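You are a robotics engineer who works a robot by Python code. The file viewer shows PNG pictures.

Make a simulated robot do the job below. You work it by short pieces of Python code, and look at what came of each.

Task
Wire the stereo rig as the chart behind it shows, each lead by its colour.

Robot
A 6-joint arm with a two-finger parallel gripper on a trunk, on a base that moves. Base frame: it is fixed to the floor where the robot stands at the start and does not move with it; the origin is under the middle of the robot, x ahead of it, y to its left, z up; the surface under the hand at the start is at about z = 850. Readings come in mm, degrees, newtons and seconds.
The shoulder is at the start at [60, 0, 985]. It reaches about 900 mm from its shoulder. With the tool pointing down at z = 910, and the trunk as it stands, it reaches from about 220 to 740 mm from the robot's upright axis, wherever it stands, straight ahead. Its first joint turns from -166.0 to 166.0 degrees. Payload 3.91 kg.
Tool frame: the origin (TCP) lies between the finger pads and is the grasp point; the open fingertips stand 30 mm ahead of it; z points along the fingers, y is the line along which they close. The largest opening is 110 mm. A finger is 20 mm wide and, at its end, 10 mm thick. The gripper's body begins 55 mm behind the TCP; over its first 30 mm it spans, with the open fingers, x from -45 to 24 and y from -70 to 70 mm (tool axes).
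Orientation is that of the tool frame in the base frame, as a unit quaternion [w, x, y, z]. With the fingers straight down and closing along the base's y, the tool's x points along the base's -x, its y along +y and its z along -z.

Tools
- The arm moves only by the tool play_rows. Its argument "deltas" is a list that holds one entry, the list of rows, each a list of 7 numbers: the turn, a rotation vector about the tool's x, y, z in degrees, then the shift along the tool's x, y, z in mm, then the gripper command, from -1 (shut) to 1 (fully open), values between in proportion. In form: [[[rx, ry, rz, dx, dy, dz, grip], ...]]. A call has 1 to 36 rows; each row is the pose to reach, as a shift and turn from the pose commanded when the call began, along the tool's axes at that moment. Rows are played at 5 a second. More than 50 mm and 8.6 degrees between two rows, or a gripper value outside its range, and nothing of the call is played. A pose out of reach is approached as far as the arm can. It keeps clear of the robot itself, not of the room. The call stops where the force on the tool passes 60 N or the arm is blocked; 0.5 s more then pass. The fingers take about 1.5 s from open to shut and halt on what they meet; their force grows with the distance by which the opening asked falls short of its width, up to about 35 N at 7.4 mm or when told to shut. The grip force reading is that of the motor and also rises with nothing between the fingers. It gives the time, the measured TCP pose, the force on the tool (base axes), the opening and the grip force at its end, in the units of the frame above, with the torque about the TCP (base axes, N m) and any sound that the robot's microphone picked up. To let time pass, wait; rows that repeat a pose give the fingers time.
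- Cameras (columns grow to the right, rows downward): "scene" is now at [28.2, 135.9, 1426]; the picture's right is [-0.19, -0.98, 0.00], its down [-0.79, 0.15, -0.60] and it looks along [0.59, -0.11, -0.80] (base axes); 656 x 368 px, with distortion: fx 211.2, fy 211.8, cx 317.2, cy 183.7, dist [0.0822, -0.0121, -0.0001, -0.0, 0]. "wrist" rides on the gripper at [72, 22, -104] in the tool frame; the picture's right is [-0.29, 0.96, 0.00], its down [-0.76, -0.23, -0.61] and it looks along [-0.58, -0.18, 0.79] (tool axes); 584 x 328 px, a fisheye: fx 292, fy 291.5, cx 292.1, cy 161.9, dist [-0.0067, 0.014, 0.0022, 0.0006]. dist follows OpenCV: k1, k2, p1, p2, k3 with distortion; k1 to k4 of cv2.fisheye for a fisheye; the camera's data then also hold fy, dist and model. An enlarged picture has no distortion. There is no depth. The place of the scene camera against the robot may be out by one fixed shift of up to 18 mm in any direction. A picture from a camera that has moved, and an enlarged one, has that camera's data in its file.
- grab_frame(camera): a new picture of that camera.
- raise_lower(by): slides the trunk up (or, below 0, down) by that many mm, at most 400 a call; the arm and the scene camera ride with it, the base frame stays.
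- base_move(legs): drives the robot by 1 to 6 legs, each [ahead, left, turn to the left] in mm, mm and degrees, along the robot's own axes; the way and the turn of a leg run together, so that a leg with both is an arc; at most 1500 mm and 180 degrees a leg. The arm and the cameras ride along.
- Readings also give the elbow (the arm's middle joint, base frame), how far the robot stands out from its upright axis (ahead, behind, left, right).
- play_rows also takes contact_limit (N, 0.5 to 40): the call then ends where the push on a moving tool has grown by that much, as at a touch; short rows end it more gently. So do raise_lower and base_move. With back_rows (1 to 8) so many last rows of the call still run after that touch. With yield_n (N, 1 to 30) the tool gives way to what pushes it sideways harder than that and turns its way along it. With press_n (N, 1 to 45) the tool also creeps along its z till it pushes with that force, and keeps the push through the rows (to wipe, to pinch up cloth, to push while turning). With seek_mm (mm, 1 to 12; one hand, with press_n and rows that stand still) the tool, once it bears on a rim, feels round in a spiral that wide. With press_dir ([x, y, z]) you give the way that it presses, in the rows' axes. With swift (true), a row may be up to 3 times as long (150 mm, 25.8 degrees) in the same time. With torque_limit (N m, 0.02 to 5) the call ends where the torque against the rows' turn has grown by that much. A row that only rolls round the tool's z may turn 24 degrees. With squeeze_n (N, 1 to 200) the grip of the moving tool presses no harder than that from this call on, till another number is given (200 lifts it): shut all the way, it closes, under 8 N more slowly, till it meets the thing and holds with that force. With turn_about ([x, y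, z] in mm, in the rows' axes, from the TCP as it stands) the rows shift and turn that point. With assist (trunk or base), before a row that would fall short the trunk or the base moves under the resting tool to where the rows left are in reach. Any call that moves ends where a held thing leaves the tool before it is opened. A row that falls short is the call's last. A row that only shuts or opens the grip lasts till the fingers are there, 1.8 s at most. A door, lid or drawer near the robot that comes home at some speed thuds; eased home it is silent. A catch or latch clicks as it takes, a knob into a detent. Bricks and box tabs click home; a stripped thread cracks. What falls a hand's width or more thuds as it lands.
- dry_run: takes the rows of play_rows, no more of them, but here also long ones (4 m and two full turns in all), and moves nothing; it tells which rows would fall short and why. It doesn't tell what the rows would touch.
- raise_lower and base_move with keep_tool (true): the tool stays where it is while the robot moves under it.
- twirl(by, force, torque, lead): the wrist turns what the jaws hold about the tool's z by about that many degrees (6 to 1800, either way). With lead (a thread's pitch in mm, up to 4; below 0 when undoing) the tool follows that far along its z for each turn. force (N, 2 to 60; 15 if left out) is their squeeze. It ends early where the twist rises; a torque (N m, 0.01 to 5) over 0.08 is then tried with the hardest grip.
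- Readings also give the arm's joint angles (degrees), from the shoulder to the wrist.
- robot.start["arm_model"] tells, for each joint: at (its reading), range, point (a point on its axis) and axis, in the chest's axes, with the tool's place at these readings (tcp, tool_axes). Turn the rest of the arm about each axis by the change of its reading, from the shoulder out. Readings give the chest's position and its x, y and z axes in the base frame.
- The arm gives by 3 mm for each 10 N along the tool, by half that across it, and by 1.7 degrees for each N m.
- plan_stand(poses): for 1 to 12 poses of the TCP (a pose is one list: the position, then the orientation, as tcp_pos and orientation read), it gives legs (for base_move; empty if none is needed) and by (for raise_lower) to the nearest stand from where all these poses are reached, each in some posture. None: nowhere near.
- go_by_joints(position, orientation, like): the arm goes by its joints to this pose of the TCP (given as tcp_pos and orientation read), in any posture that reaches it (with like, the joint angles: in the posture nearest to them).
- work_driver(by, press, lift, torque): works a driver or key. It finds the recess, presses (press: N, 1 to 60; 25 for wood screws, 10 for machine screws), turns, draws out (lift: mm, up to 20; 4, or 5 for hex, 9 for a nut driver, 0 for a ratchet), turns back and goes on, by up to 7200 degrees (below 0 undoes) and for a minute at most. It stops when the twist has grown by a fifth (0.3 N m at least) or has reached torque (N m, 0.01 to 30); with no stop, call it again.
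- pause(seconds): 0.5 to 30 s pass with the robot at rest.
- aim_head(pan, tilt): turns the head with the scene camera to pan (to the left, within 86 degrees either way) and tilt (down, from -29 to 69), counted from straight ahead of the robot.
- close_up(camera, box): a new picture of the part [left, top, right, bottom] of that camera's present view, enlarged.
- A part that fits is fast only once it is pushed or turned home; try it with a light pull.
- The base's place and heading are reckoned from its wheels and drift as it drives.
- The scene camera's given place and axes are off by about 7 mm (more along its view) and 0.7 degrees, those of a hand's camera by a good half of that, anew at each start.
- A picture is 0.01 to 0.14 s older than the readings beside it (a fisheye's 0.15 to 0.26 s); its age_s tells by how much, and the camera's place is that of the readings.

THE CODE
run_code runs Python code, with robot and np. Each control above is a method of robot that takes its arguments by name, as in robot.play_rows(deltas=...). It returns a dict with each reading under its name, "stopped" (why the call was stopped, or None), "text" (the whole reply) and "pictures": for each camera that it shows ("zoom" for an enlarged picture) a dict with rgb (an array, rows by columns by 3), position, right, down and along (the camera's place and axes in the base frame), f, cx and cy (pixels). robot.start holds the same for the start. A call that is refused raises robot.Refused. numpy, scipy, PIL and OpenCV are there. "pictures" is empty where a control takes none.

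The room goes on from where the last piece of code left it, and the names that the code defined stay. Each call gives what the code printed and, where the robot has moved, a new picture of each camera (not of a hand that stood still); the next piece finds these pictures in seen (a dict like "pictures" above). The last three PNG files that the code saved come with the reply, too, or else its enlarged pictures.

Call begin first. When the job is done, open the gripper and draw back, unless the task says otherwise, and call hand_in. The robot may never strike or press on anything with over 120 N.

Request:
begin()

```text
The code runs in /workdir/runs/start0.
clock: 0.0
tcp_pos: [332.2, -219.3, 1096.0]
orientation: [-0.001, 0.0, 1.0, 0.001]
ft_force: [0.4, 0.5, 0.1]
moment: [0.03, 0.02, 0.0]
finger_gap: 109.9
grasp_force: 0.1
joint angles: [38.8, 7.1, 0.0, 86.0, 0.0, 86.9, -38.8]
elbow: [69.5, -11.3, 1349.7]
trunk travel left (down, up): [-425.0, 165.0]
robot x, y, heading: [1.0, 0.7, 0.1]
stands out: [386.0, 296.0, 296.0, 296.0]
chest position: [-0.1, -0.5, 984.3]
chest axes: [[1.0, 0.0, -0.0002], [0.0, 1.0, -0.0001], [0.0002, 0.0001, 1.0]]
head pan, tilt: [-11.0, 53.2]
at 0 s; pictures: scene, wrist
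```

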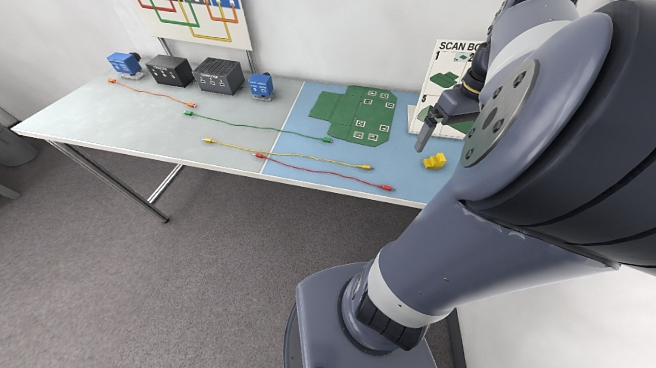

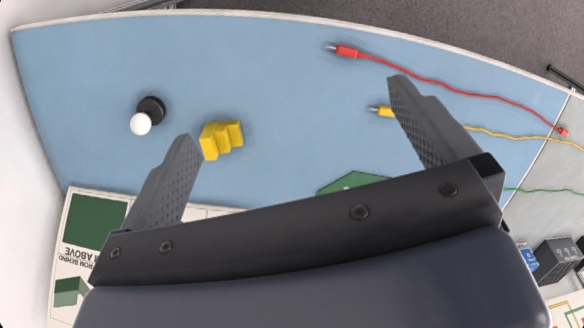

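```python
import json
s=robot.start
for k,v in s.items():
    if k!='pictures': print(k, v)
print({k:(v if k!='rgb' else v.shape) for k,v in s['pictures']['scene'].items()})
print({k:(v if k!='rgb' else v.shape) for k,v in s['pictures']['wrist'].items()})
r=robot.aim_head(pan=35,tilt=30)
print(r['text'])
```

```text
stopped None
text clock: 0.0
tcp_pos: [332.2, -219.3, 1096.0]
orientation: [-0.001, 0.0, 1.0, 0.001]
ft_force: [0.4, 0.5, 0.1]
moment: [0.03, 0.02, 0.0]
finger_gap: 109.9
grasp_force: 0.1
joint angles: [38.8, 7.1, 0.0, 86.0, 0.0, 86.9, -38.8]
elbow: [69.5, -11.3, 1349.7]
trunk travel left (down, up): [-425.0, 165.0]
robot x, y, heading: [1.0, 0.7, 0.1]
stands out: [386.0, 296.0, 296.0, 296.0]
chest position: [-0.1, -0.5, 984.3]
chest axes: [[1.0, 0.0, -0.0002], [0.0, 1.0, -0.0001], [0.0002, 0.0001, 1.0]]
head pan, tilt: [-11.0, 53.2]
clock 0.0
tcp_pos [332.2, -219.3, 1096.0]
orientation [-0.001, 0.0, 1.0, 0.001]
ft_force [0.4, 0.5, 0.1]
moment [0.03, 0.02, 0.0]
finger_gap 109.9
grasp_force 0.1
joint angles [38.8, 7.1, 0.0, 86.0, 0.0, 86.9, -38.8]
elbow [69.5, -11.3, 1349.7]
trunk travel left (down, up) [-425.0, 165.0]
robot x, y, heading [1.0, 0.7, 0.1]
stands out [386.0, 296.0, 296.0, 296.0]
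chest position [-0.1, -0.5, 984.3]
chest axes [[1.0, 0.0, -0.0002], [0.0, 1.0, -0.0001], [0.0002, 0.0001, 1.0]]
head pan, tilt [-11.0, 53.2]
arm_model {'at': [38.84, 7.1, 0.0, 86.02, -0.01, 86.89, -38.83], 'range': [[-164.0, 164.0], [-84.0, 118.0], [0.0, 0.0], [2.0, 152.0], [-164.0, 164.0], [-115.0, 115.0], [-172.0, 172.0]], 'point': [[59.9, -0.1, -165.5], [59.8, -0.1, 0.2], [70.3, -8.6, 108.5], [71.6, -9.6, 365.1], [154.0, -75.9, 329.3], [331.7, -219.0, 316.9], [331.7, -219.0, 246.9]], 'axis': [[0.0002, 0.0001, -1.0], [0.6271, 0.7789, 0.0002], [0.0, 0.0, 0.0], [0.6271, 0.7789, 0.0002], [0.7778, -0.6262, -0.0542], [0.6271, 0.7789, 0.0], [0.0, 0.0001, -1.0]], 'slides': [False, False, False, False, False, False, False], 'tcp': [331.7, -219.0, 111.9], 'tool_axes': [[-1.0, 0.0001, 0.0], [0.0001, 1.0, 0.0001], [0.0, 0.0001, -1.0]]}
{'position': array([  28.2,  135.9, 1426. ]), 'right': array([-1.903e-01, -9.817e-01,  1.000e-04]), 'down': array([-0.7866,  0.1524, -0.5983]), 'along': array([ 0.5874, -0.114 , -0.8012]), 'f': 211.2, 'cx': 317.2, 'cy': 183.7, 'fy': 211.8, 'dist': array([ 0.0822, -0.0121, -0.0001, -0.    ,  0.    ]), 'model': 'radial', 'age_s': 0.02, 'rgb': (368, 656, 3)}
{'position': array([ 261.5, -196. , 1200.7]), 'right': array([ 2.908e-01,  9.568e-01, -4.000e-04]), 'down': array([ 0.759 , -0.2304,  0.6088]), 'along': array([ 0.5824, -0.1774, -0.7933]), 'f': 292.0, 'cx': 292.1, 'cy': 161.9, 'fy': 291.5, 'dist': array([-0.0067,  0.014 ,  0.0022,  0.0006]), 'model': 'fisheye', 'age_s': 0.225, 'rgb': (328, 584, 3)}
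clock: 1.5
tcp_pos: [332.1, -219.3, 1096.0]
orientation: [-0.001, 0.0, 1.0, 0.001]
ft_force: [-0.1, 0.5, 0.5]
moment: [0.03, -0.03, 0.02]
finger_gap: 109.9
grasp_force: 0.0
joint angles: [38.8, 7.1, 0.0, 86.0, 0.0, 86.9, -38.8]
elbow: [69.5, -11.3, 1349.7]
trunk travel left (down, up): [-425.0, 165.0]
robot x, y, heading: [1.0, 0.7, 0.1]
stands out: [386.0, 296.0, 296.0, 296.0]
chest position: [-0.1, -0.5, 984.3]
chest axes: [[1.0, 0.0, -0.0002], [0.0, 1.0, -0.0001], [0.0002, 0.0001, 1.0]]
head pan, tilt: [34.9, 30.0]
at 2 s; pictures: scene, wrist
```

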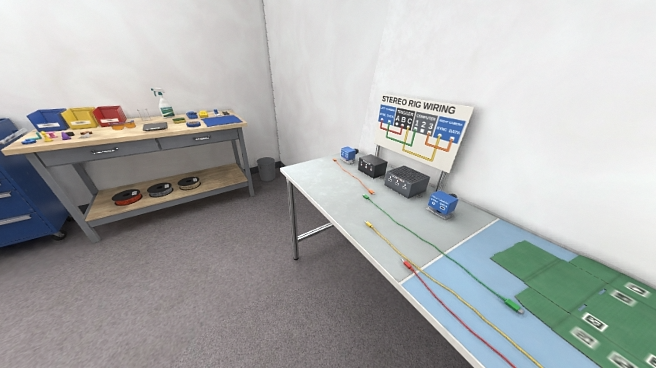

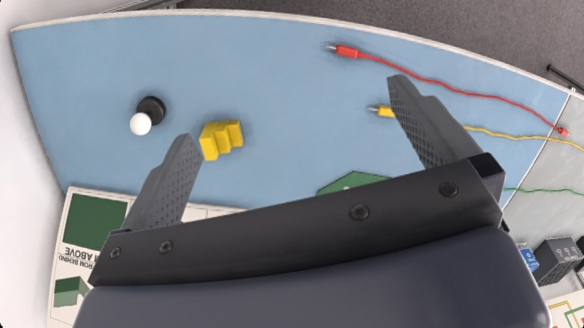

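```python
from PIL import Image
import cv2
def save(p,name):
    Image.fromarray(p['rgb']).save(name)
r=robot.close_up(camera='scene',box=[365,85,485,185]); save(r['pictures']['zoom'],'a.png')
print({k:(v if k!='rgb' else v.shape) for k,v in r['pictures']['zoom'].items()})
r=robot.close_up(camera='scene',box=[320,135,480,235]); save(r['pictures']['zoom'],'b.png')
r=robot.close_up(camera='scene',box=[300,150,560,368]); save(r['pictures']['zoom'],'c.png')
```

```text
{'position': array([  33. ,  217.7, 1467.6]), 'right': array([ 0.5725, -0.8199,  0.    ]), 'down': array([-0.4105, -0.2866, -0.8656]), 'along': array([ 0.7097,  0.4956, -0.5007]), 'f': 806.3, 'cx': -68.4, 'cy': 368.0, 'age_s': 0.015, 'rgb': (373, 656, 3)}
at 2 s; pictures: a.png, b.png, c.png
```

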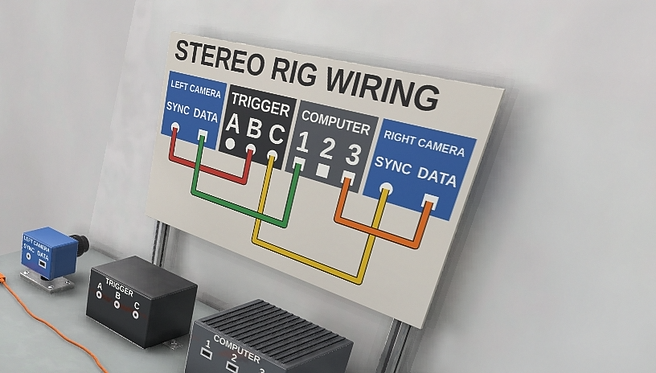

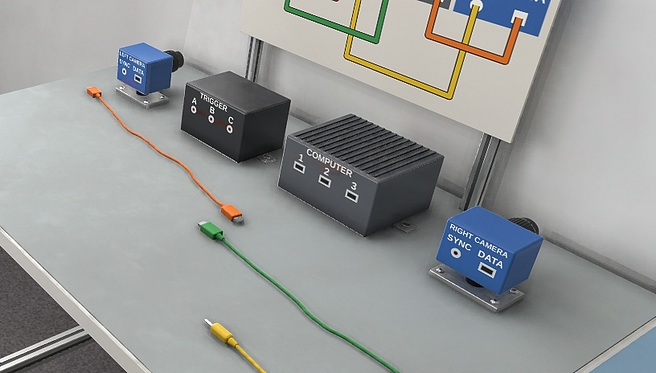

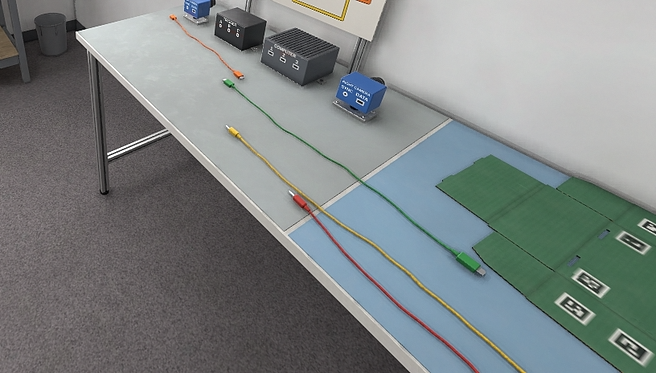

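```python
from scipy.spatial.transform import Rotation as Rot
np.set_printoptions(precision=1,suppress=True,linewidth=150)
def ray(p,u,v):
    fx=p['f'];fy=p.get('fy',fx)
    K=np.array([[fx,0,p['cx']],[0,fy,p['cy']],[0,0,1]],float)
    pt=np.array([[[u,v]]],float)
    m=p.get('model')
    if m=='fisheye': x,y=cv2.fisheye.undistortPoints(pt,K,np.array(p['dist'],float))[0,0]
    elif m=='radial': x,y=cv2.undistortPointsIter(pt,K,np.array(p['dist'],float),None,None,(3,100,1e-8))[0,0]
    else: x,y=(u-p['cx'])/fx,(v-p['cy'])/fy
    d=x*np.array(p['right'])+y*np.array(p['down'])+np.array(p['along'])
    return np.array(p['position'],float),d/np.linalg.norm(d)
def onz(p,u,v,z=850):
    o,d=ray(p,u,v); return o+d*(z-o[2])/d[2]
def onplane(p,u,v,p0,n):
    o,d=ray(p,u,v); n=np.array(n,float); return o+d*((np.array(p0)-o)@n)/(d@n)
def proj(p,X):
    X=np.atleast_2d(np.array(X,float))-np.array(p['position'])
    R=np.array([p['right'],p['down'],p['along']],float)
    c=X@R.T
    fx=p['f'];fy=p.get('fy',fx)
    K=np.array([[fx,0,p['cx']],[0,fy,p['cy']],[0,0,1]],float)
    m=p.get('model')
    if m=='fisheye': uv=cv2.fisheye.projectPoints(c[None],np.zeros(3),np.zeros(3),K,np.array(p['dist'],float))[0][0]
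    elif m=='radial': uv=cv2.projectPoints(c,np.zeros(3),np.zeros(3),K,np.array(p['dist'],float))[0][:,0]
    else: uv=np.c_[c[:,0]/c[:,2]*fx+p['cx'],c[:,1]/c[:,2]*fy+p['cy']]
    return uv[0] if len(uv)==1 else uv
def tri(obs):
    A=np.zeros((3,3));b=np.zeros(3);rs=[]
    for p,u,v in obs:
        o,d=ray(p,u,v);M=np.eye(3)-np.outer(d,d);A+=M;b+=M@o;rs.append((o,M))
    X=np.linalg.solve(A,b)
    return X,[round(float(np.linalg.norm(M@(X-o))),2) for o,M in rs]
S0=robot.start['pictures']['scene']; W0=robot.start['pictures']['wrist']; S1=seen['scene']
for n,(u,v) in dict(redR=(386,187),redL=(260,155),yelR=(365,167),yelL=(208,141),grR=(327,140),grL=(188,113),orR=(191,105),orL=(112,80),tabFL=(10,129),tabF=(420,203),tabB=(305,81),rc=(262,99),lc=(130,78)).items():
    print(n,onz(S0,u,v))
for n,(u,v) in dict(redL=(408,264),yelL=(369,225),grR=(513,305),grL=(366,197),orR=(372,192),orL=(335,161),tabFL=(280,168),rc=(440,217),lc=(347,163),comp=(408,198),trig=(373,178)).items():
    print(n,onz(S1,u,v))
print(onz(W0,347,52),onz(W0,385,112))
```

```text
redR [ 393.4 -168.8  850. ]
redL [623.1 239.3 850. ]
yelR [ 491.2 -129.2  850. ]
yelL [735.  432.6 850. ]
grR [656.9 -26.1 850. ]
grL [931.2 530.9 850. ]
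orR [990.  526.6 850. ]
orL [1248.9  906.2  850. ]
tabFL [ 916.1 1127.3  850. ]
tabF [ 315.4 -247.8  850. ]
tabB [1113.3  -10.1  850. ]
rc [990.1 215.5 850. ]
lc [1260.2  834.2  850. ]
redL [633.3 251.9 850. ]
yelL [744.3 440.1 850. ]
grR [664.8 -17.4 850. ]
grL [941.  539.5 850. ]
orR [1005.4  533.   850. ]
orL [1246.5  909.8  850. ]
tabFL [ 937.3 1152.1  850. ]
rc [980.  205.4 850. ]
lc [1264.8  823.2  850. ]
comp [1056.2  360.5  850. ]
trig [1159.6  590.   850. ]
[ 375. -160.  850.] [ 472.6 -125.1  850. ]
at 2 s; pictures: none, as the robot has not moved
```

```python
r=robot.aim_head(pan=20,tilt=69); a=robot.grab_frame(camera='scene')['pictures']['scene']; save(a,'a.png')
r=robot.aim_head(pan=75,tilt=50); b=robot.grab_frame(camera='scene')['pictures']['scene']; save(b,'b.png')
r=robot.aim_head(pan=-80,tilt=50); c=robot.grab_frame(camera='scene')['pictures']['scene']; save(c,'c.png')
r=robot.aim_head(pan=10,tilt=45)
```

```text
at 9 s; pictures: scene, wrist, a.png, b.png, c.png
```

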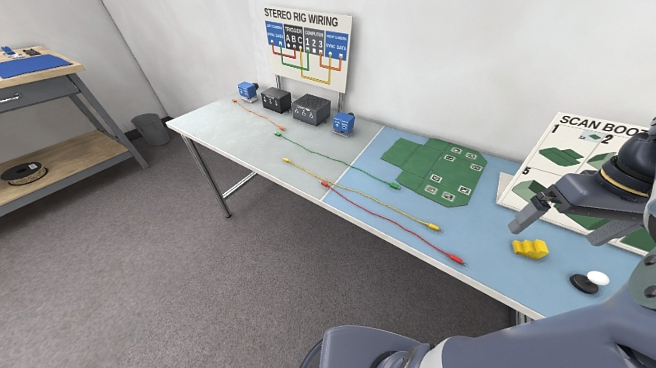

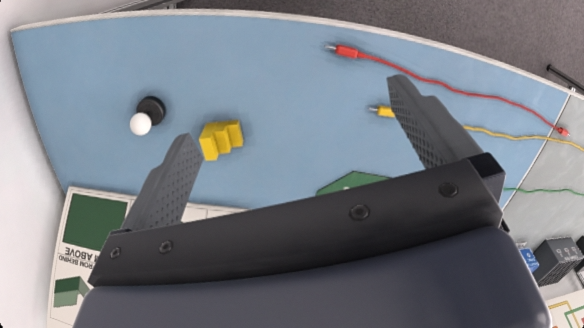

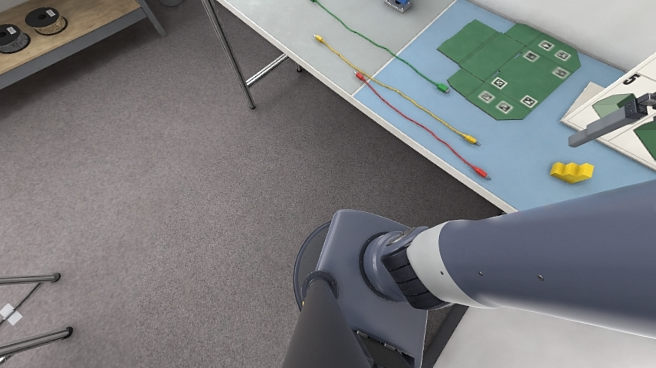

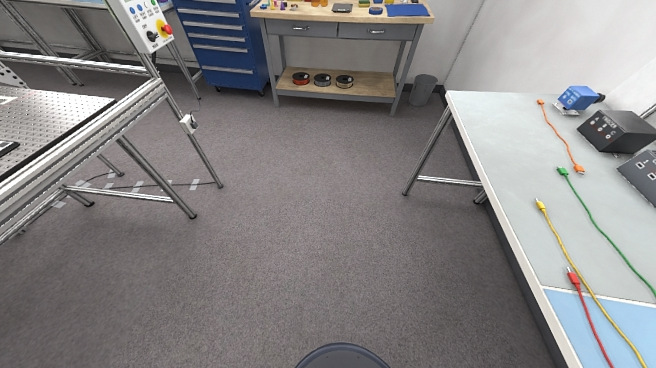

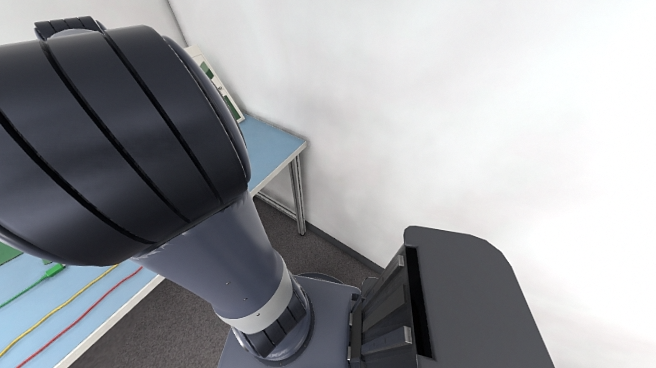

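```python
r=robot.base_move(legs=[[335,618,0],[0,0,-23.6]])
print(r['text'])
r=robot.aim_head(pan=0,tilt=42)
```

```text
clock: 14.5
tcp_pos: [555.7, 284.6, 1095.7]
orientation: [0.0, 0.206, 0.978, 0.001]
ft_force: [-0.2, -0.1, 0.2]
moment: [0.04, -0.03, 0.01]
finger_gap: 109.9
grasp_force: 0.1
joint angles: [38.9, 7.1, 0.0, 86.0, 0.0, 86.9, -38.9]
elbow: [401.4, 579.1, 1349.1]
trunk travel left (down, up): [-425.0, 165.0]
robot x, y, heading: [340.5, 615.4, -23.9]
stands out: [386.0, 296.0, 296.0, 296.0]
chest position: [340.5, 618.4, 985.0]
chest axes: [[0.915, -0.4035, -0.0002], [0.4035, 0.915, -0.0001], [0.0002, 0.0, 1.0]]
head pan, tilt: [10.1, 44.9]
at 16 s; pictures: scene, wrist
```

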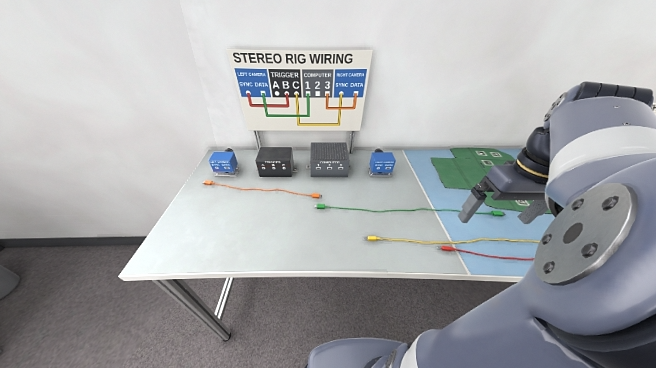

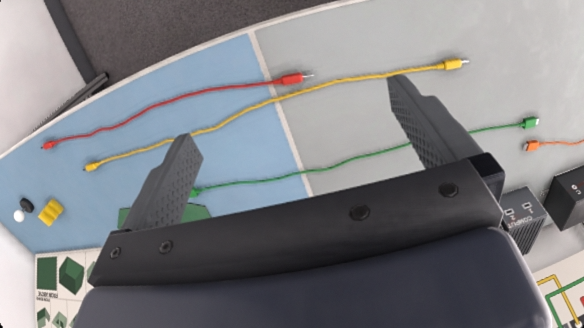

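```python
S2=seen['scene']; W2=seen['wrist']
def zoom(cam,box,name=None):
    z=robot.close_up(camera=cam,box=[int(round(b)) for b in box])['pictures']['zoom']
    if name: save(z,name)
    return z
Za=zoom('scene',[220,45,380,135],'a.png')
Zb=zoom('scene',[195,135,305,197],'b.png')
Zc=zoom('scene',[298,135,408,215],'c.png')
print(S2['position'])
```

```text
[ 441.5  741.5 1445.1]
at 16 s; pictures: a.png, b.png, c.png
```

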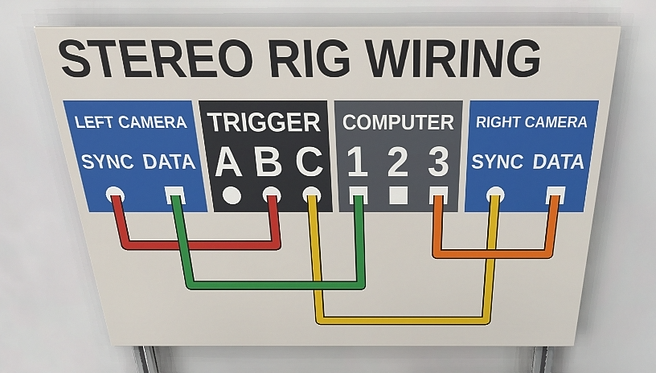

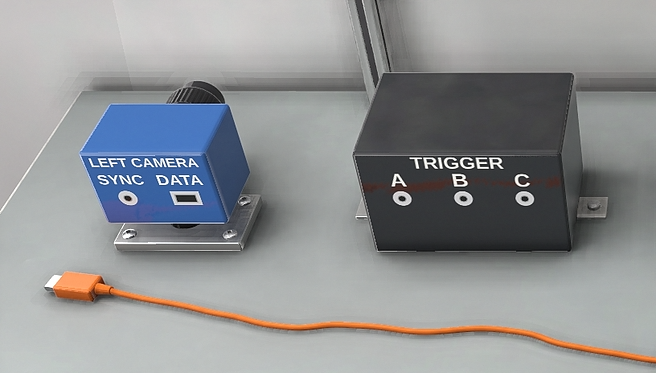

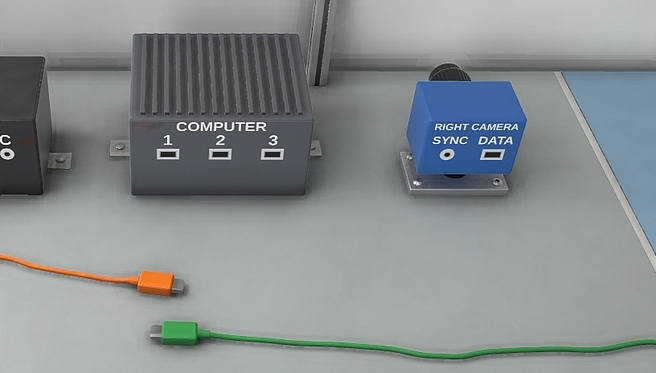

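```python
pts=[onz(Zb,377,251),onz(Zb,571,250),onz(Zc,132,195),onz(Zc,305,195),onz(Zb,115,250),onz(Zb,243,250),onz(Zc,409,194),onz(Zc,508,194)]
for p in pts: print(p)
d=pts[0]-pts[3]; print(np.degrees(np.arctan2(d[1],d[0]))-90)
e1=onz(S2,122,276); e2=onz(S2,520,279); d=e1-e2; print(e1,e2,np.degrees(np.arctan2(d[1],d[0]))-90)
```

```text
[1189.8  687.   850. ]
[1134.4  558.4  850. ]
[1099.4  483.1  850. ]
[1034.6  335.7  850. ]
[1267.2  860.   850. ]
[1229.9  775.4  850. ]
[996.8 246.3 850. ]
[959.6 161.9 850. ]
-23.842433921104785
[ 918.5 1111.3  850. ] [478.5 130.1 850. ] -24.155321925828886
at 16 s; pictures: none, as the robot has not moved
```

```python
ANG=-23.85
RT=Rot.from_euler('z',ANG,degrees=True).as_matrix()  # T->base
def T(p):
    q=dict(p)
    for k in ('position','right','down','along'): q[k]=RT.T@np.array(p[k],float)
    return q
def zoom(cam,box,name=None):
    z=T(robot.close_up(camera=cam,box=[int(round(b)) for b in box])['pictures']['zoom'])
    if name: save(z,name)
    return z
def grab(cam,name=None):
    z=T(robot.grab_frame(camera=cam)['pictures'][cam])
    if name: save(z,name)
    return z
class St: pass
st=St(); st.grip=1.0
def upd(r):
    st.r=r
    st.p=RT.T@np.array(r['tcp_pos'])
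    w,x,y,z=r['orientation']; st.R=RT.T@Rot.from_quat([x,y,z,w]).as_matrix()
    st.F=RT.T@np.array(r['ft_force']); st.M=RT.T@np.array(r['moment']); st.gap=r['finger_gap']
    return r
def Rdown(yaw=0,pitch=0):
    # yaw about z (0: camera on robot side, fingers close along t); pitch>0: fingers lean forward (away from camera)
    R0=np.diag([-1.,1,-1])
    return Rot.from_euler('z',yaw,degrees=True).as_matrix()@Rot.from_euler('y',-pitch,degrees=True).as_matrix()@R0
def ypr(R=None):
    R=st.R if R is None else R
    e=Rot.from_matrix(R@np.diag([-1.,1,-1])).as_euler('ZYX',degrees=True); return np.array([e[0],-e[1],e[2]])
def show(tag=''):
    r=st.r
    print(tag,'p',st.p,'ypr',ypr(),'F',st.F,'M',np.round(st.M*1000),'gap',st.gap,'gf',r['grasp_force'],'stop',r['stopped'],'t',r['clock'], {k:r[k] for k in r if 'sound' in k})
def mkrows(wps,step=40,astep=7.5,hold=0,grip=None):
    g=st.grip if grip is None else grip
    rows=[];p0,R0=st.p,st.R;pp,Rp=p0,R0
    for p,R in wps:
        p=np.array(p,float);R=Rp if R is None else R
        rv=Rot.from_matrix(Rp.T@R).as_rotvec()
        n=max(1,int(np.ceil(max(np.linalg.norm(p-pp)/step,np.degrees(np.linalg.norm(rv))/astep)-1e-6)))
        for i in range(1,n+1):
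            pi=pp+(p-pp)*i/n;Ri=Rp@Rot.from_rotvec(rv*i/n).as_matrix()
            rows.append(list(np.degrees(Rot.from_matrix(R0.T@Ri).as_rotvec()))+list(R0.T@(pi-p0))+[g])
        pp,Rp=p,R
    rows+= [rows[-1]]*hold
    return [[float(x) for x in r] for r in rows]
def path(wps,step=40,astep=7.5,hold=0,grip=None,quiet=False,**kw):
    if grip is not None: st.grip=grip
    rows=mkrows(wps,step,astep,hold)
    assert len(rows)<=36,len(rows)
    upd(robot.play_rows(deltas=[rows],**kw))
    if not quiet: show()
    return st.r
def go(p,R=None,**kw): return path([(p,R)],**kw)
def rel(d,**kw): return path([(st.p+np.array(d,float),None)],**kw)
def dry(wps):
    rows=mkrows(wps,200,40)
    return robot.dry_run(deltas=[rows])['text']
def g_of(mm): return float(np.clip(mm/55-1,-1,1))
def setgrip(mm=None,n=2,**kw):
    st.grip=-1.0 if mm is None else g_of(mm)
    upd(robot.play_rows(deltas=[[[0,0,0,0,0,0,st.grip]]*n],**kw)); show('grip')
def rob():
    x,y,h=st.r['robot x, y, heading']; return RT.T@np.array([x,y,0]),h-ANG
upd(robot.pause(seconds=0.5)); show(); print(rob())
Zb,Zc,S2=T(Zb),T(Zc),T(S2)
for p in pts: print(RT.T@p)
print(RT.T@e1,RT.T@e2)
nF=np.mean([(RT.T@p)[0] for p in pts[:4]])
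for nm,Z,u,v in [('LS',Zb,128,198),('LD',Zb,187,198),('A',Zb,402,198),('B',Zb,463,198),('C',Zb,525,198),('1',Zc,168,154),('2',Zc,220,154),('3',Zc,273,154),('RS',Zc,447,154),('RD',Zc,492,154),('trigtop',Zb,463,154),('comptop',Zc,220,118),('camtop',Zc,470,121)]:
    print(nm,onplane(Z,u,v,[nF,0,0],[1,0,0]))
for nm,Z,u,v in [('orL tip',Zb,47,284),('orL f',Zb,57,285),('orL b',Zb,97,288),('orR tip',Zc,184,287),('orR f',Zc,172,284),('orR b',Zc,139,281),('grL tip',Zc,150,333),('grL f',Zc,163,332),('grL b',Zc,198,332),('grR',S2,497,213),('yL',S2,373,238),('rL',S2,446,248)]:
    print(nm,onz(Z,u,v,857))
```

```text
p [ 393.4  485.3 1095.7] ypr [ 0.2 -0.   0.1] F [1.1 0.5 0.6] M [-13.   5.   0.] gap 109.9 gf 0.1 stop None t 16.2 {}
(array([ 62.6, 700.5,   0. ]), 0.05000000000000071)
[ 810.4 1109.4  850. ]
[811.8 969.4 850. ]
[810.2 886.4 850. ]
[810.5 725.4 850. ]
[ 811.2 1299.   850. ]
[ 811.4 1206.5  850. ]
[812.1 628.3 850. ]
[812.2 536.1 850. ]
[ 390.8 1387.8  850. ] [385.  312.5 850. ]
LS [ 810.7 1274.4  897.8]
LD [ 810.7 1233.3  897.9]
A [ 810.7 1083.3  898.1]
B [ 810.7 1040.7  898.1]
C [810.7 997.5 898.2]
1 [810.7 853.1 897.8]
2 [810.7 806.3 897.8]
3 [810.7 758.7 897.9]
RS [810.7 602.4 898.1]
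RD [810.7 562.  898.1]
trigtop [ 810.7 1035.6  935.7]
comptop [810.7 807.9 937.4]
camtop [810.7 589.3 934.5]
orL tip [ 766.3 1327.8  857. ]
orL f [ 765.2 1320.5  857. ]
orL b [ 762.2 1291.7  857. ]
orR tip [683.4 839.9 857. ]
orR f [686.9 849.9 857. ]
orR b [690.4 877.4 857. ]
grL tip [632.3 867.6 857. ]
grL f [633.4 857.3 857. ]
grL b [633.4 829.5 857. ]
grR [607.9 235.3 857. ]
yL [498.1 677.9 857. ]
rL [467.4 465.9 857. ]
at 16 s; pictures: scene, wrist
```

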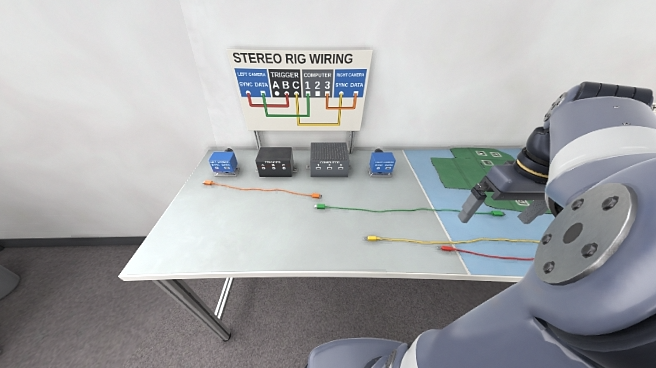

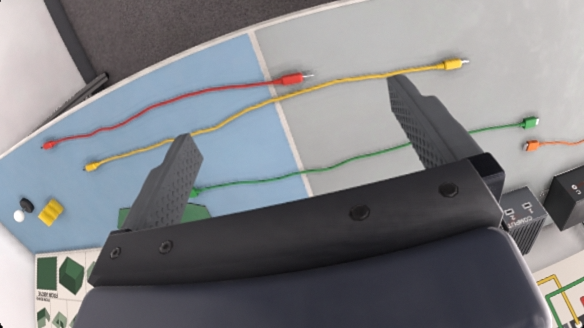

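```python
for z in (740,760,780,800,820):
    print(z,onz(a,390,267,z),onz(a,340,210,z),onz(a,410,226,z), onz(S0,297,283,z),onz(S0,365,262,z), onz(S2,350,338,z))
print('leg',onz(S2,228,338,0))
robot.aim_head(pan=0,tilt=65)
```

```text
740 [ 74.  -21.4 740. ] [183.5 163.3 740. ] [210.  -53.4 740. ] [182.9 166.8 740. ] [202.1 -50.9 740. ] [267.  768.3 740. ]
760 [ 71.8 -15.5 760. ] [178.  163.7 760. ] [203.7 -46.5 760. ] [178.4 165.9 760. ] [197.  -45.4 760. ] [262.3 770.8 760. ]
780 [ 69.6  -9.6 780. ] [172.5 164.  780. ] [197.5 -39.6 780. ] [173.9 165.  780. ] [191.9 -40.  780. ] [257.7 773.3 780. ]
800 [ 67.5  -3.7 800. ] [167.1 164.4 800. ] [191.2 -32.8 800. ] [169.4 164.1 800. ] [186.8 -34.5 800. ] [253.1 775.8 800. ]
820 [ 65.3   2.3 820. ] [161.6 164.7 820. ] [184.9 -25.9 820. ] [164.8 163.2 820. ] [181.8 -29.1 820. ] [248.5 778.3 820. ]
leg [ 443.1 1348.3    0. ]
at 17 s; pictures: scene, wrist
```

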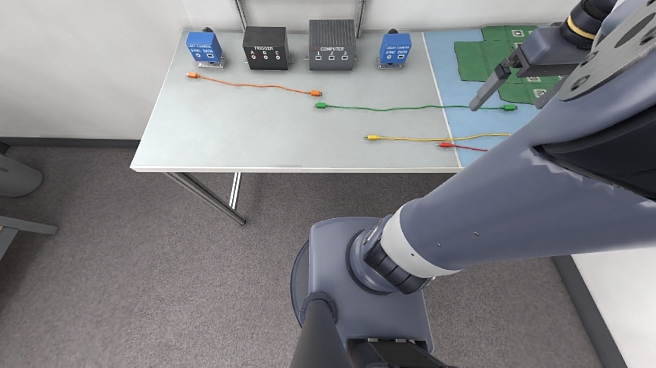

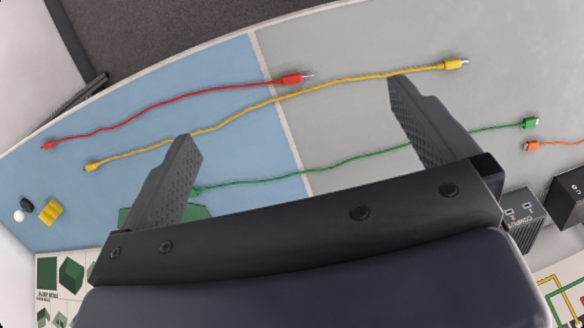

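```python
upd(robot.base_move(legs=[[0,200,0],[92,0,0]])); show(); print(rob())
robot.aim_head(pan=0,tilt=48)
for t in (1274,900,562):
    print(t,dry([([600,t,1000],Rdown(0)),([800,t,925],None)]))
print(dry([([600,1200,1000],Rdown(90)),([765,1305,878],None)]))
```

```text
p [ 486.2  686.2 1096.4] ypr [-0.1 -0.   0. ] F [0.9 0.  0.4] M [18.  8. 20.] gap 109.9 gf 0.1 stop None t 20.1 {}
(array([152.8, 906.3,   0. ]), 0.05000000000000071)
1274 would fall short: row 6 (row 6: joint 3 at its end (1 is at the shoulder); short by 11.0 mm and 0.0 degrees; the last pose is in reach with the trunk moved by 50.0 mm; with assist the robot looks for a place from which the rows are in reach)
900 every row is in reach
562 every row is in reach
every row is in reach
at 21 s; pictures: scene, wrist
```

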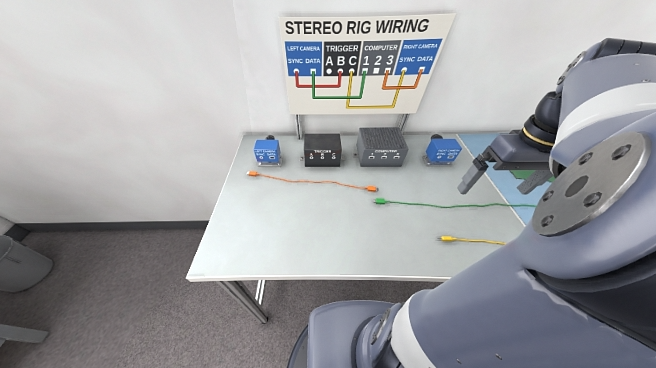

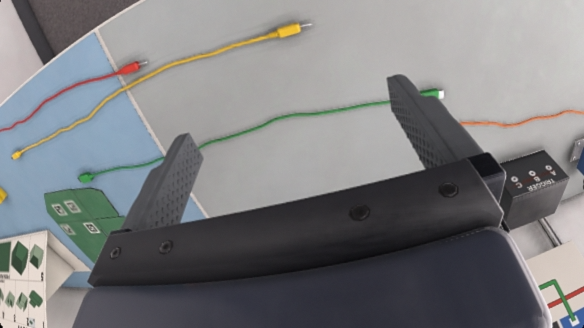

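```python
path([([600,800,1020],Rdown(0,20)),([720,800,950],Rdown(0,30))],hold=2)
w=grab('wrist')
uv=proj(w,[[811,853,898],[811,806,898],[811,759,898]]); print(uv)
c=uv[1]
z=zoom('wrist',[c[0]-100,c[1]-56,c[0]+100,c[1]+56],'a.png')
print({k:(v if k!='rgb' else v.shape) for k,v in z.items()})
```

```text
p [717.1 800.4 951.5] ypr [-0.1 29.9  0. ] F [ 0.4 -0.1  1. ] M [ 5. 13. 10.] gap 109.9 gf 0.0 stop None t 24.2 {}
[[373.3 123.1]
 [316.  137.1]
 [260.4 151.1]]
{'position': array([ 605.5,  823.2, 1004.9]), 'right': array([0.2, 1. , 0.1]), 'down': array([ 0.4, -0.2,  0.9]), 'along': array([ 0.9, -0.2, -0.4]), 'f': 789.8, 'cx': 216.5, 'cy': 367.0, 'age_s': 0.211, 'rgb': (584, 584, 3)}
at 24 s; pictures: scene, wrist, a.png
```

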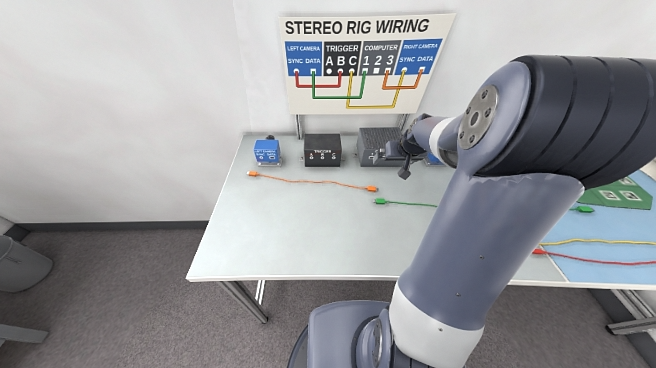

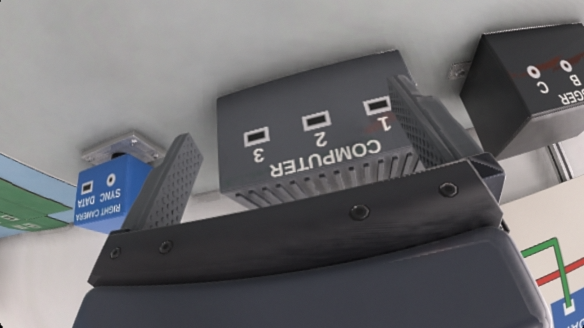

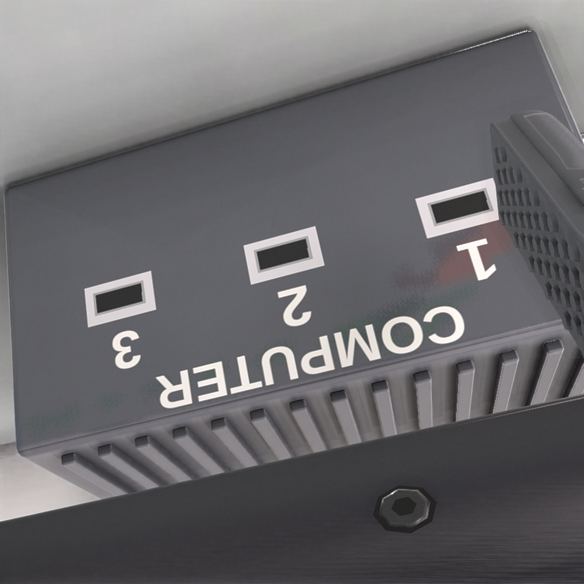

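```python
from scipy import ndimage as ndi
SOCK={'LS':[811,1274.4,898],'LD':[811,1233.3,898],'A':[811,1083.3,898],'B':[811,1040.7,898],'C':[811,997.5,898],'1':[811,853.1,898],'2':[811,806.3,898],'3':[811,758.7,898],'RS':[811,602.4,898],'RD':[811,562,898]}
SOCK={k:np.array(v,float) for k,v in SOCK.items()}
X2=onplane(z,284,254,[811,0,0],[1,0,0]); print(X2)
def rect(p,c,ax,ay,hw,hh,s=8):
    # picture resampled on plane through c; ax to the right, ay down; s px/mm
    xs=(np.arange(int(2*hw*s))+.5)/s-hw; ys=(np.arange(int(2*hh*s))+.5)/s-hh
    G=np.array(c,float)[None,None]+xs[None,:,None]*np.array(ax,float)+ys[:,None,None]*np.array(ay,float)
    uv=proj(p,G.reshape(-1,3)).reshape(len(ys),len(xs),2).astype(np.float32)
    return cv2.remap(p['rgb'],uv[...,0],uv[...,1],cv2.INTER_CUBIC),G
def findsock(p,X,hw=22):
    im,G=rect(p,X,[0,-1,0],[0,0,-1],hw,hw,8)
    g=im.min(2).astype(float)
    thr=(np.percentile(g,99)+np.median(g))/2
    m=g>thr; lab,n=ndi.label(m); best=None
    for i in range(1,n+1):
        c=lab==i; f=ndi.binary_fill_holes(c); A=f.sum()/64; h=(f&~c).sum()/64
        if A<60 or A>330 or h<8: continue
        if f[0].any() or f[-1].any() or f[:,0].any() or f[:,-1].any(): continue
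        ys,xs=np.nonzero(f); hull=cv2.contourArea(cv2.convexHull(np.c_[xs,ys].astype(np.int32)))/64
        if A/hull<0.97: continue
        ctr=G[f].mean(0); d=np.linalg.norm(ctr-X)
        hc=G[f&~c].mean(0)
        if np.linalg.norm(hc-ctr)>1.5: continue
        if best is None or d<best[0]: best=(d,ctr,A,(np.ptp(xs)+1)/8,(np.ptp(ys)+1)/8)
    return best,im
OBS=[]
def observe(names,off=np.zeros(3),half=40,fix=lambda p:p):
    w=grab('wrist'); out=[]
    for nm in names:
        X=SOCK[nm]+off
        c=proj(fix(w),X)
        if not(25<c[0]<560 and 15<c[1]<260): continue
        b=[max(0,c[0]-half),max(0,c[1]-half),min(584,c[0]+half),min(328,c[1]+half)]
        z=zoom('wrist',b); zf=fix(z)
        best,im=findsock(zf,X)
        if best is None: out.append((nm,None)); continue
        uv=proj(zf,best[1]); zz={k:v for k,v in z.items() if k!='rgb'}
        OBS.append(dict(n=nm,z=zz,uv=uv,p=st.p.copy(),R=st.R.copy(),rob=rob()))
        out.append((nm,best[1].round(1).tolist(),round(best[3],1),round(best[4],1)))
    print(out)
off=X2-SOCK['2']
observe(['1','2','3','C','B','RS'],off)
print(st.R.T@(w['position']-st.p), st.R.T@np.c_[w['right'],w['down'],w['along']]*100)
```

```text
[811.  809.5 883.4]
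[('1', [811.0, 861.0, 883.2], np.float64(22.2), np.float64(13.9)), ('2', [811.0, 809.1, 883.7], np.float64(22.4), np.float64(13.9)), ('3', [811.0, 756.9, 883.9], np.float64(22.4), np.float64(13.9)), ('C', None), ('B', None), ('RS', None)]
[  70.2   22.8 -101.8] [[-28.8 -76.  -58.3]
 [ 95.8 -23.  -17.3]
 [ -0.3 -60.8  79.4]]
at 24 s; pictures: 040_zoom.png, 041_zoom.png, 042_zoom.png
```

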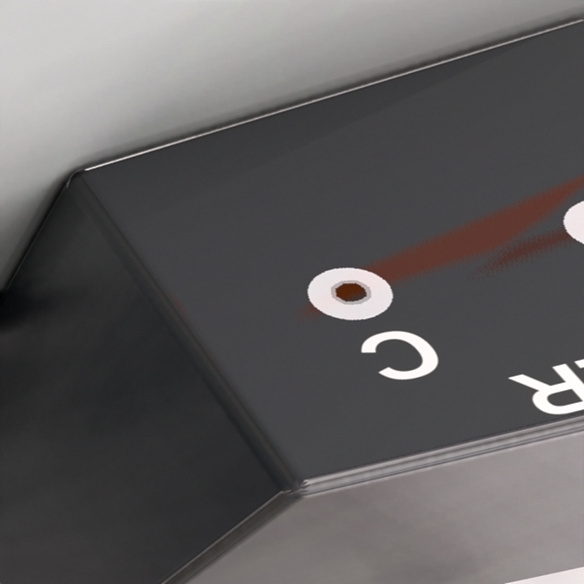

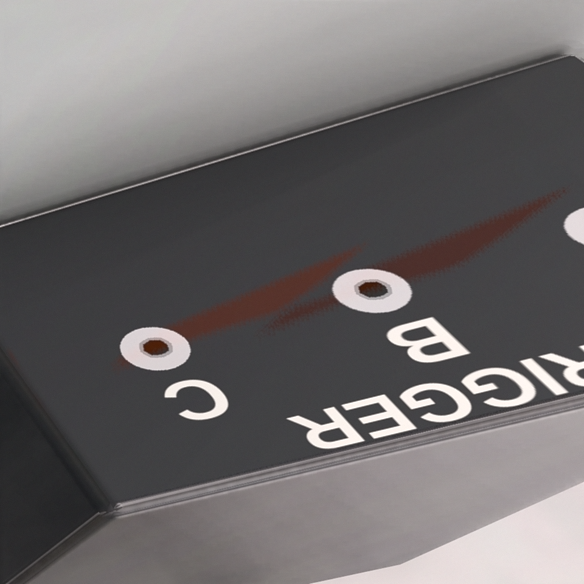

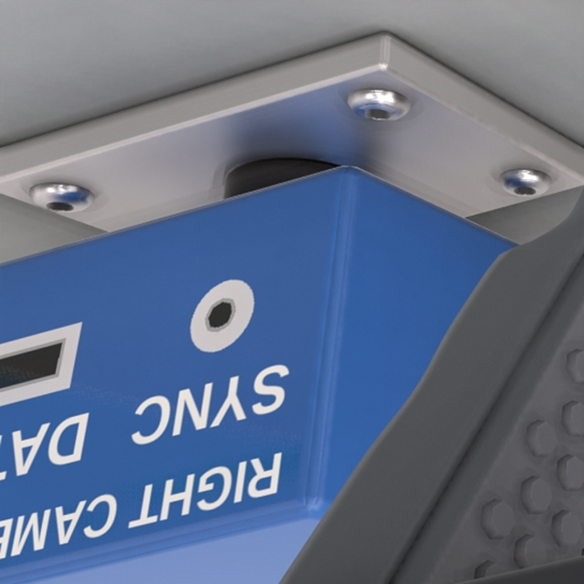

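```python
r=robot.grab_frame(camera='wrist'); print(r.keys())
def settle(s=0.5): upd(robot.pause(seconds=s))
settle(); show()
for k in SOCK: SOCK[k]=SOCK[k]+np.array([-19,2,-3])
OBS=[]
ALL=list(SOCK)
observe(ALL)
w=grab('wrist'); print(st.R.T@(w['position']-st.p))
for p,yw,pt in [([700,800,945],0,45),([745,790,960],0,10),([720,840,955],-30,25),([720,780,955],30,25)]:
    go(p,Rdown(yw,pt),quiet=True); settle(); show(); observe(ALL)
```

```text
dict_keys(['stopped', 'text', 'taken', 'pictures'])
 p [717.1 800.4 951.5] ypr [ 0.1 29.8  0.1] F [0.  0.2 0.2] M [10. 26. 10.] gap 109.9 gf 0.0 stop None t 24.7 {}
[('C', [792.0, 1004.4, 893.7], np.float64(13.1), np.float64(13.1)), ('1', [792.0, 857.4, 894.3], np.float64(20.2), np.float64(12.6)), ('2', [792.0, 810.3, 894.6], np.float64(20.2), np.float64(12.5)), ('3', [792.0, 763.2, 894.9], np.float64(20.1), np.float64(12.5)), ('RS', [792.0, 605.4, 895.3], np.float64(12.9), np.float64(12.9)), ('RD', [792.0, 564.6, 895.5], np.float64(20.0), np.float64(12.2))]
[  70.2   23.2 -101.7]
 p [701.5 799.5 943.8] ypr [-0.1 45.2  0.1] F [-0.8 -0.5  0.2] M [0. 0. 0.] gap 109.9 gf 0.0 stop None t 26.3 {}
[('B', [792.0, 1045.8, 896.1], np.float64(13.0), np.float64(13.0)), ('C', [792.0, 1002.6, 896.3], np.float64(13.0), np.float64(13.0)), ('1', [792.0, 856.7, 897.0], np.float64(20.1), np.float64(12.6)), ('2', [792.0, 809.4, 897.0], np.float64(20.1), np.float64(12.5)), ('3', [792.0, 762.1, 897.2], np.float64(20.1), np.float64(12.5)), ('RS', [792.0, 604.0, 897.7], np.float64(12.9), np.float64(13.0)), ('RD', [792.0, 562.9, 897.8], np.float64(20.1), np.float64(12.4))]
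 p [746.6 792.2 959.9] ypr [ 0.  10.1 -0.3] F [-0.1 -0.2  0.1] M [-30.  19. -20.] gap 109.9 gf 0.0 stop None t 28.5 {}
[('C', [792.0, 1007.6, 889.9], np.float64(13.4), np.float64(13.2)), ('1', None), ('2', [792.0, 810.3, 890.9], np.float64(20.5), np.float64(12.8)), ('3', [792.0, 762.3, 891.2], np.float64(20.5), np.float64(12.8)), ('RS', [792.0, 602.3, 891.6], np.float64(13.1), np.float64(13.1)), ('RD', [792.0, 561.1, 891.8], np.float64(20.4), np.float64(12.5))]
 p [720.4 837.5 956.5] ypr [-30.   24.9   0.4] F [1.3 0.3 0.3] M [ 17. -14. -10.] gap 109.9 gf 0.0 stop None t 30.3 {}
[('1', [792.0, 852.7, 890.2], np.float64(20.8), np.float64(12.9)), ('2', [792.0, 804.2, 890.4], np.float64(20.8), np.float64(12.9)), ('3', [792.0, 755.6, 890.6], np.float64(20.6), np.float64(12.9)), ('RS', [792.0, 594.2, 891.3], np.float64(13.4), np.float64(13.4)), ('RD', None)]
 p [720.3 781.  953.6] ypr [29.8 24.5  0.2] F [ 0.1 -0.5 -0.2] M [-12.  27. -50.] gap 109.9 gf 0.0 stop None t 32.9 {}
[('LS', None), ('LD', None), ('A', [792.0, 1095.6, 891.9], np.float64(13.2), np.float64(13.1)), ('B', None), ('C', None), ('1', [792.0, 861.0, 892.7], np.float64(20.4), np.float64(12.6)), ('2', [792.0, 813.4, 892.8], np.float64(20.2), np.float64(12.6)), ('3', [792.0, 765.9, 892.9], np.float64(20.2), np.float64(12.6)), ('RS', [792.0, 607.4, 893.2], np.float64(13.0), np.float64(13.1))]
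at 33 s; pictures: scene, wrist, 089_zoom.png, 090_zoom.png, 091_zoom.png
```

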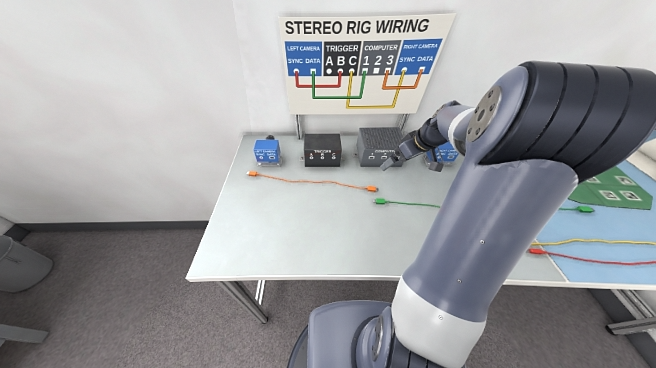

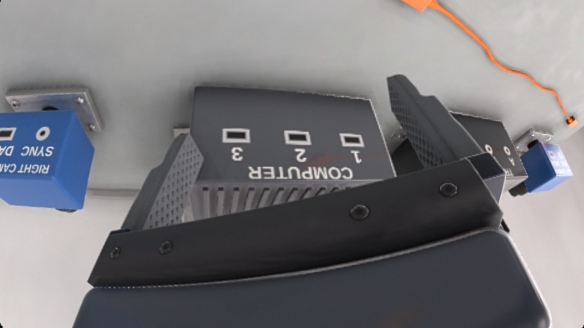

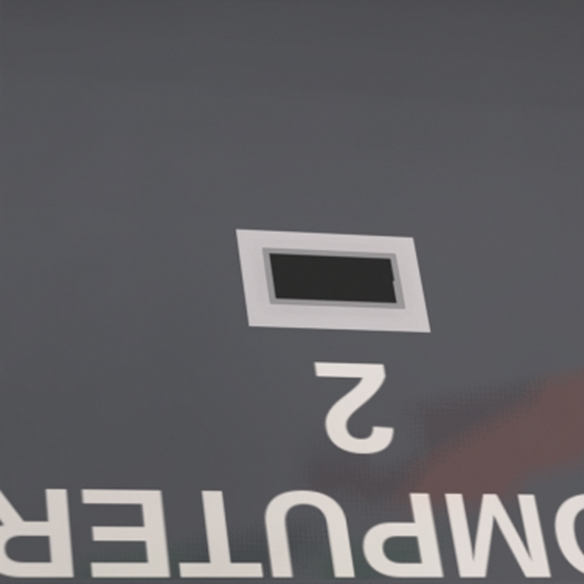

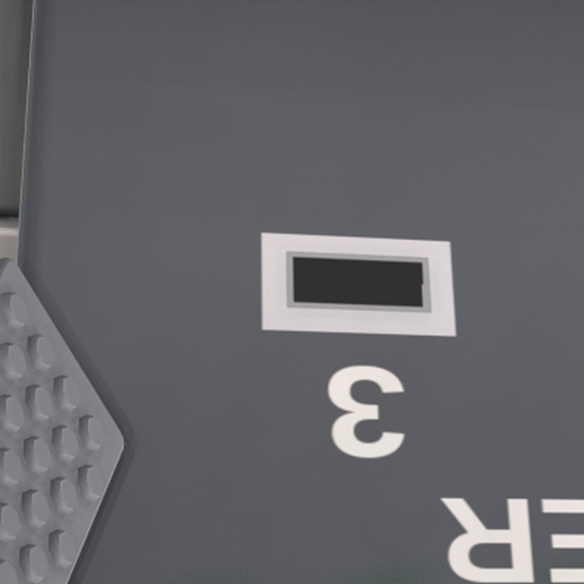

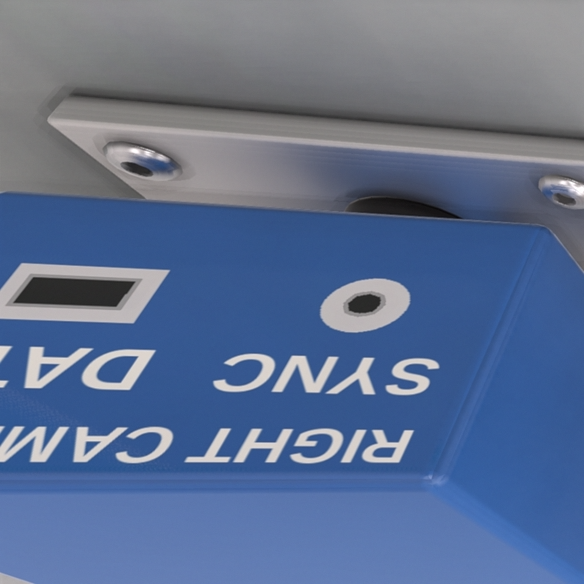

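```python
np.set_printoptions(precision=2,suppress=True,linewidth=150)
last=None
Rc_nom=np.array([[-0.29,0.96,0],[-0.76,-0.23,-0.61],[-0.58,-0.18,0.79]]).T
u,_,vt=np.linalg.svd(Rc_nom); Rc_nom=u@vt
def Rcam(p): return np.c_[p['right'],p['down'],p['along']]
for o in OBS:
    if last is None or np.any(last!=o['p']):
        last=o['p']; z=o['z']
        print(o['p'],z['position'],o['R'].T@(z['position']-o['p']), np.degrees(Rot.from_matrix(o['R'].T@Rcam(z)@Rc_nom.T).as_rotvec()), o['rob'][0])
from scipy.optimize import least_squares
def fixw(p,c):
    q=dict(p); R=Rcam(p); u,_,vt=np.linalg.svd(R); R=u@vt
    q['position']=p['position']+R@c[:3]; R2=R@Rot.from_rotvec(np.radians(c[3:6])).as_matrix()
    q['right'],q['down'],q['along']=R2.T
    return q
def solve(OBS,verbose=True):
    names=sorted({o['n'] for o in OBS})
    def f(x):
        res=[]
        for o in OBS:
            i=names.index(o['n']); X=x[6+3*i:9+3*i]
            oo,d=ray(fixw(o['z'],x[:6]),*o['uv']); v=X-oo
            res+=list((v-(v@d)*d)*200/np.linalg.norm(v))
        res+=list(x[:3]/4*0.3)+list(x[3:6]/0.4*0.3)
        res+=[(x[6+3*i]-790)*0.01 for i in range(len(names))]
        return np.array(res)
    s=least_squares(f,np.r_[np.zeros(6),np.concatenate([SOCK[n] for n in names])])
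    r=s.fun[:3*len(OBS)].reshape(-1,3)
    if verbose:
        print('c',s.x[:6],'rms',np.sqrt((r**2).sum(1).mean()))
        for i,n in enumerate(names): print(n,s.x[6+3*i:9+3*i],sum(o['n']==n for o in OBS))
        print(np.linalg.norm(r,axis=1))
    return s.x[:6],{n:s.x[6+3*i:9+3*i] for i,n in enumerate(names)}
CAL,L=solve(OBS)
```

```text
[717.1 800.4 951.5] [ 605.63  823.28 1004.9 ] [  70.16   23.22 -101.69] [-0.14 -0.04 -0.06] [152.8  906.27   0.  ]
[701.52 799.53 943.8 ] [577.84 821.83 967.2 ] [  70.56   22.29 -104.24] [-0.1   0.08 -0.02] [152.8  906.27   0.  ]
[746.62 792.24 959.9 ] [ 658.59  814.77 1049.2 ] [  70.91   21.98 -103.54] [-0.11  0.04  0.01] [152.8  906.27   0.  ]
[720.38 837.5  956.5 ] [ 635.23  913.12 1019.3 ] [  74.69   23.52 -103.84] [-0.09  0.08 -0.03] [152.8  906.27   0.  ]
[720.3  781.04 953.6 ] [ 614.5   747.06 1017.4 ] [  72.42   23.48 -103.06] [-0.07  0.1  -0.12] [152.8  906.27   0.  ]
c [ -1.13   1.83 -12.01   0.23   0.59   0.31] rms 0.4868359798437502
1 [783.91 860.72 898.73] 4
2 [784.93 812.75 898.34] 5
3 [785.19 764.54 898.14] 5
A [ 790.   1113.31  894.19] 1
B [ 790.   1061.92  896.98] 1
C [ 785.94 1013.31  898.39] 3
RD [785.38 564.03 898.09] 3
RS [785.52 604.36 897.58] 5
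[0.18 0.46 0.44 0.61 0.61 0.42 0.   0.51 0.28 0.36 0.44 0.45 0.37 0.59 0.85 0.62 0.16 0.05 0.4  0.73 0.66 0.19 0.   0.41 0.65 0.7  0.57]
at 33 s; pictures: none, as the robot has not moved
```

```python
go([680,700,980],Rdown(0,0),quiet=True); settle(); show()
F1=zoom('wrist',[150,115,230,195],'a.png'); F2=zoom('wrist',[365,55,445,135],'b.png')
setgrip(30,n=3); settle()
F3=zoom('wrist',[230,60,370,200],'c.png'); show()
```

```text
p [677.79 698.4  981.3 ] ypr [-0.16  0.07 -0.34] F [-0.82 -0.36 -0.2 ] M [ -7.  41. -20.] gap 109.9 gf 0.1 stop None t 35.0 {}
grip p [677.47 698.37 981.4 ] ypr [-0.16  0.41 -0.26] F [-0.28 -0.34  1.1 ] M [13. -5.  0.] gap 30.3 gf 0.1 stop None t 36.7 {}
 p [677.47 698.37 981.4 ] ypr [-0.16  0.41 -0.26] F [ 0.11 -0.5   0.4 ] M [ 4. -9.  0.] gap 30.3 gf 0.1 stop None t 37.2 {}
at 37 s; pictures: scene, wrist, a.png, b.png, c.png
```

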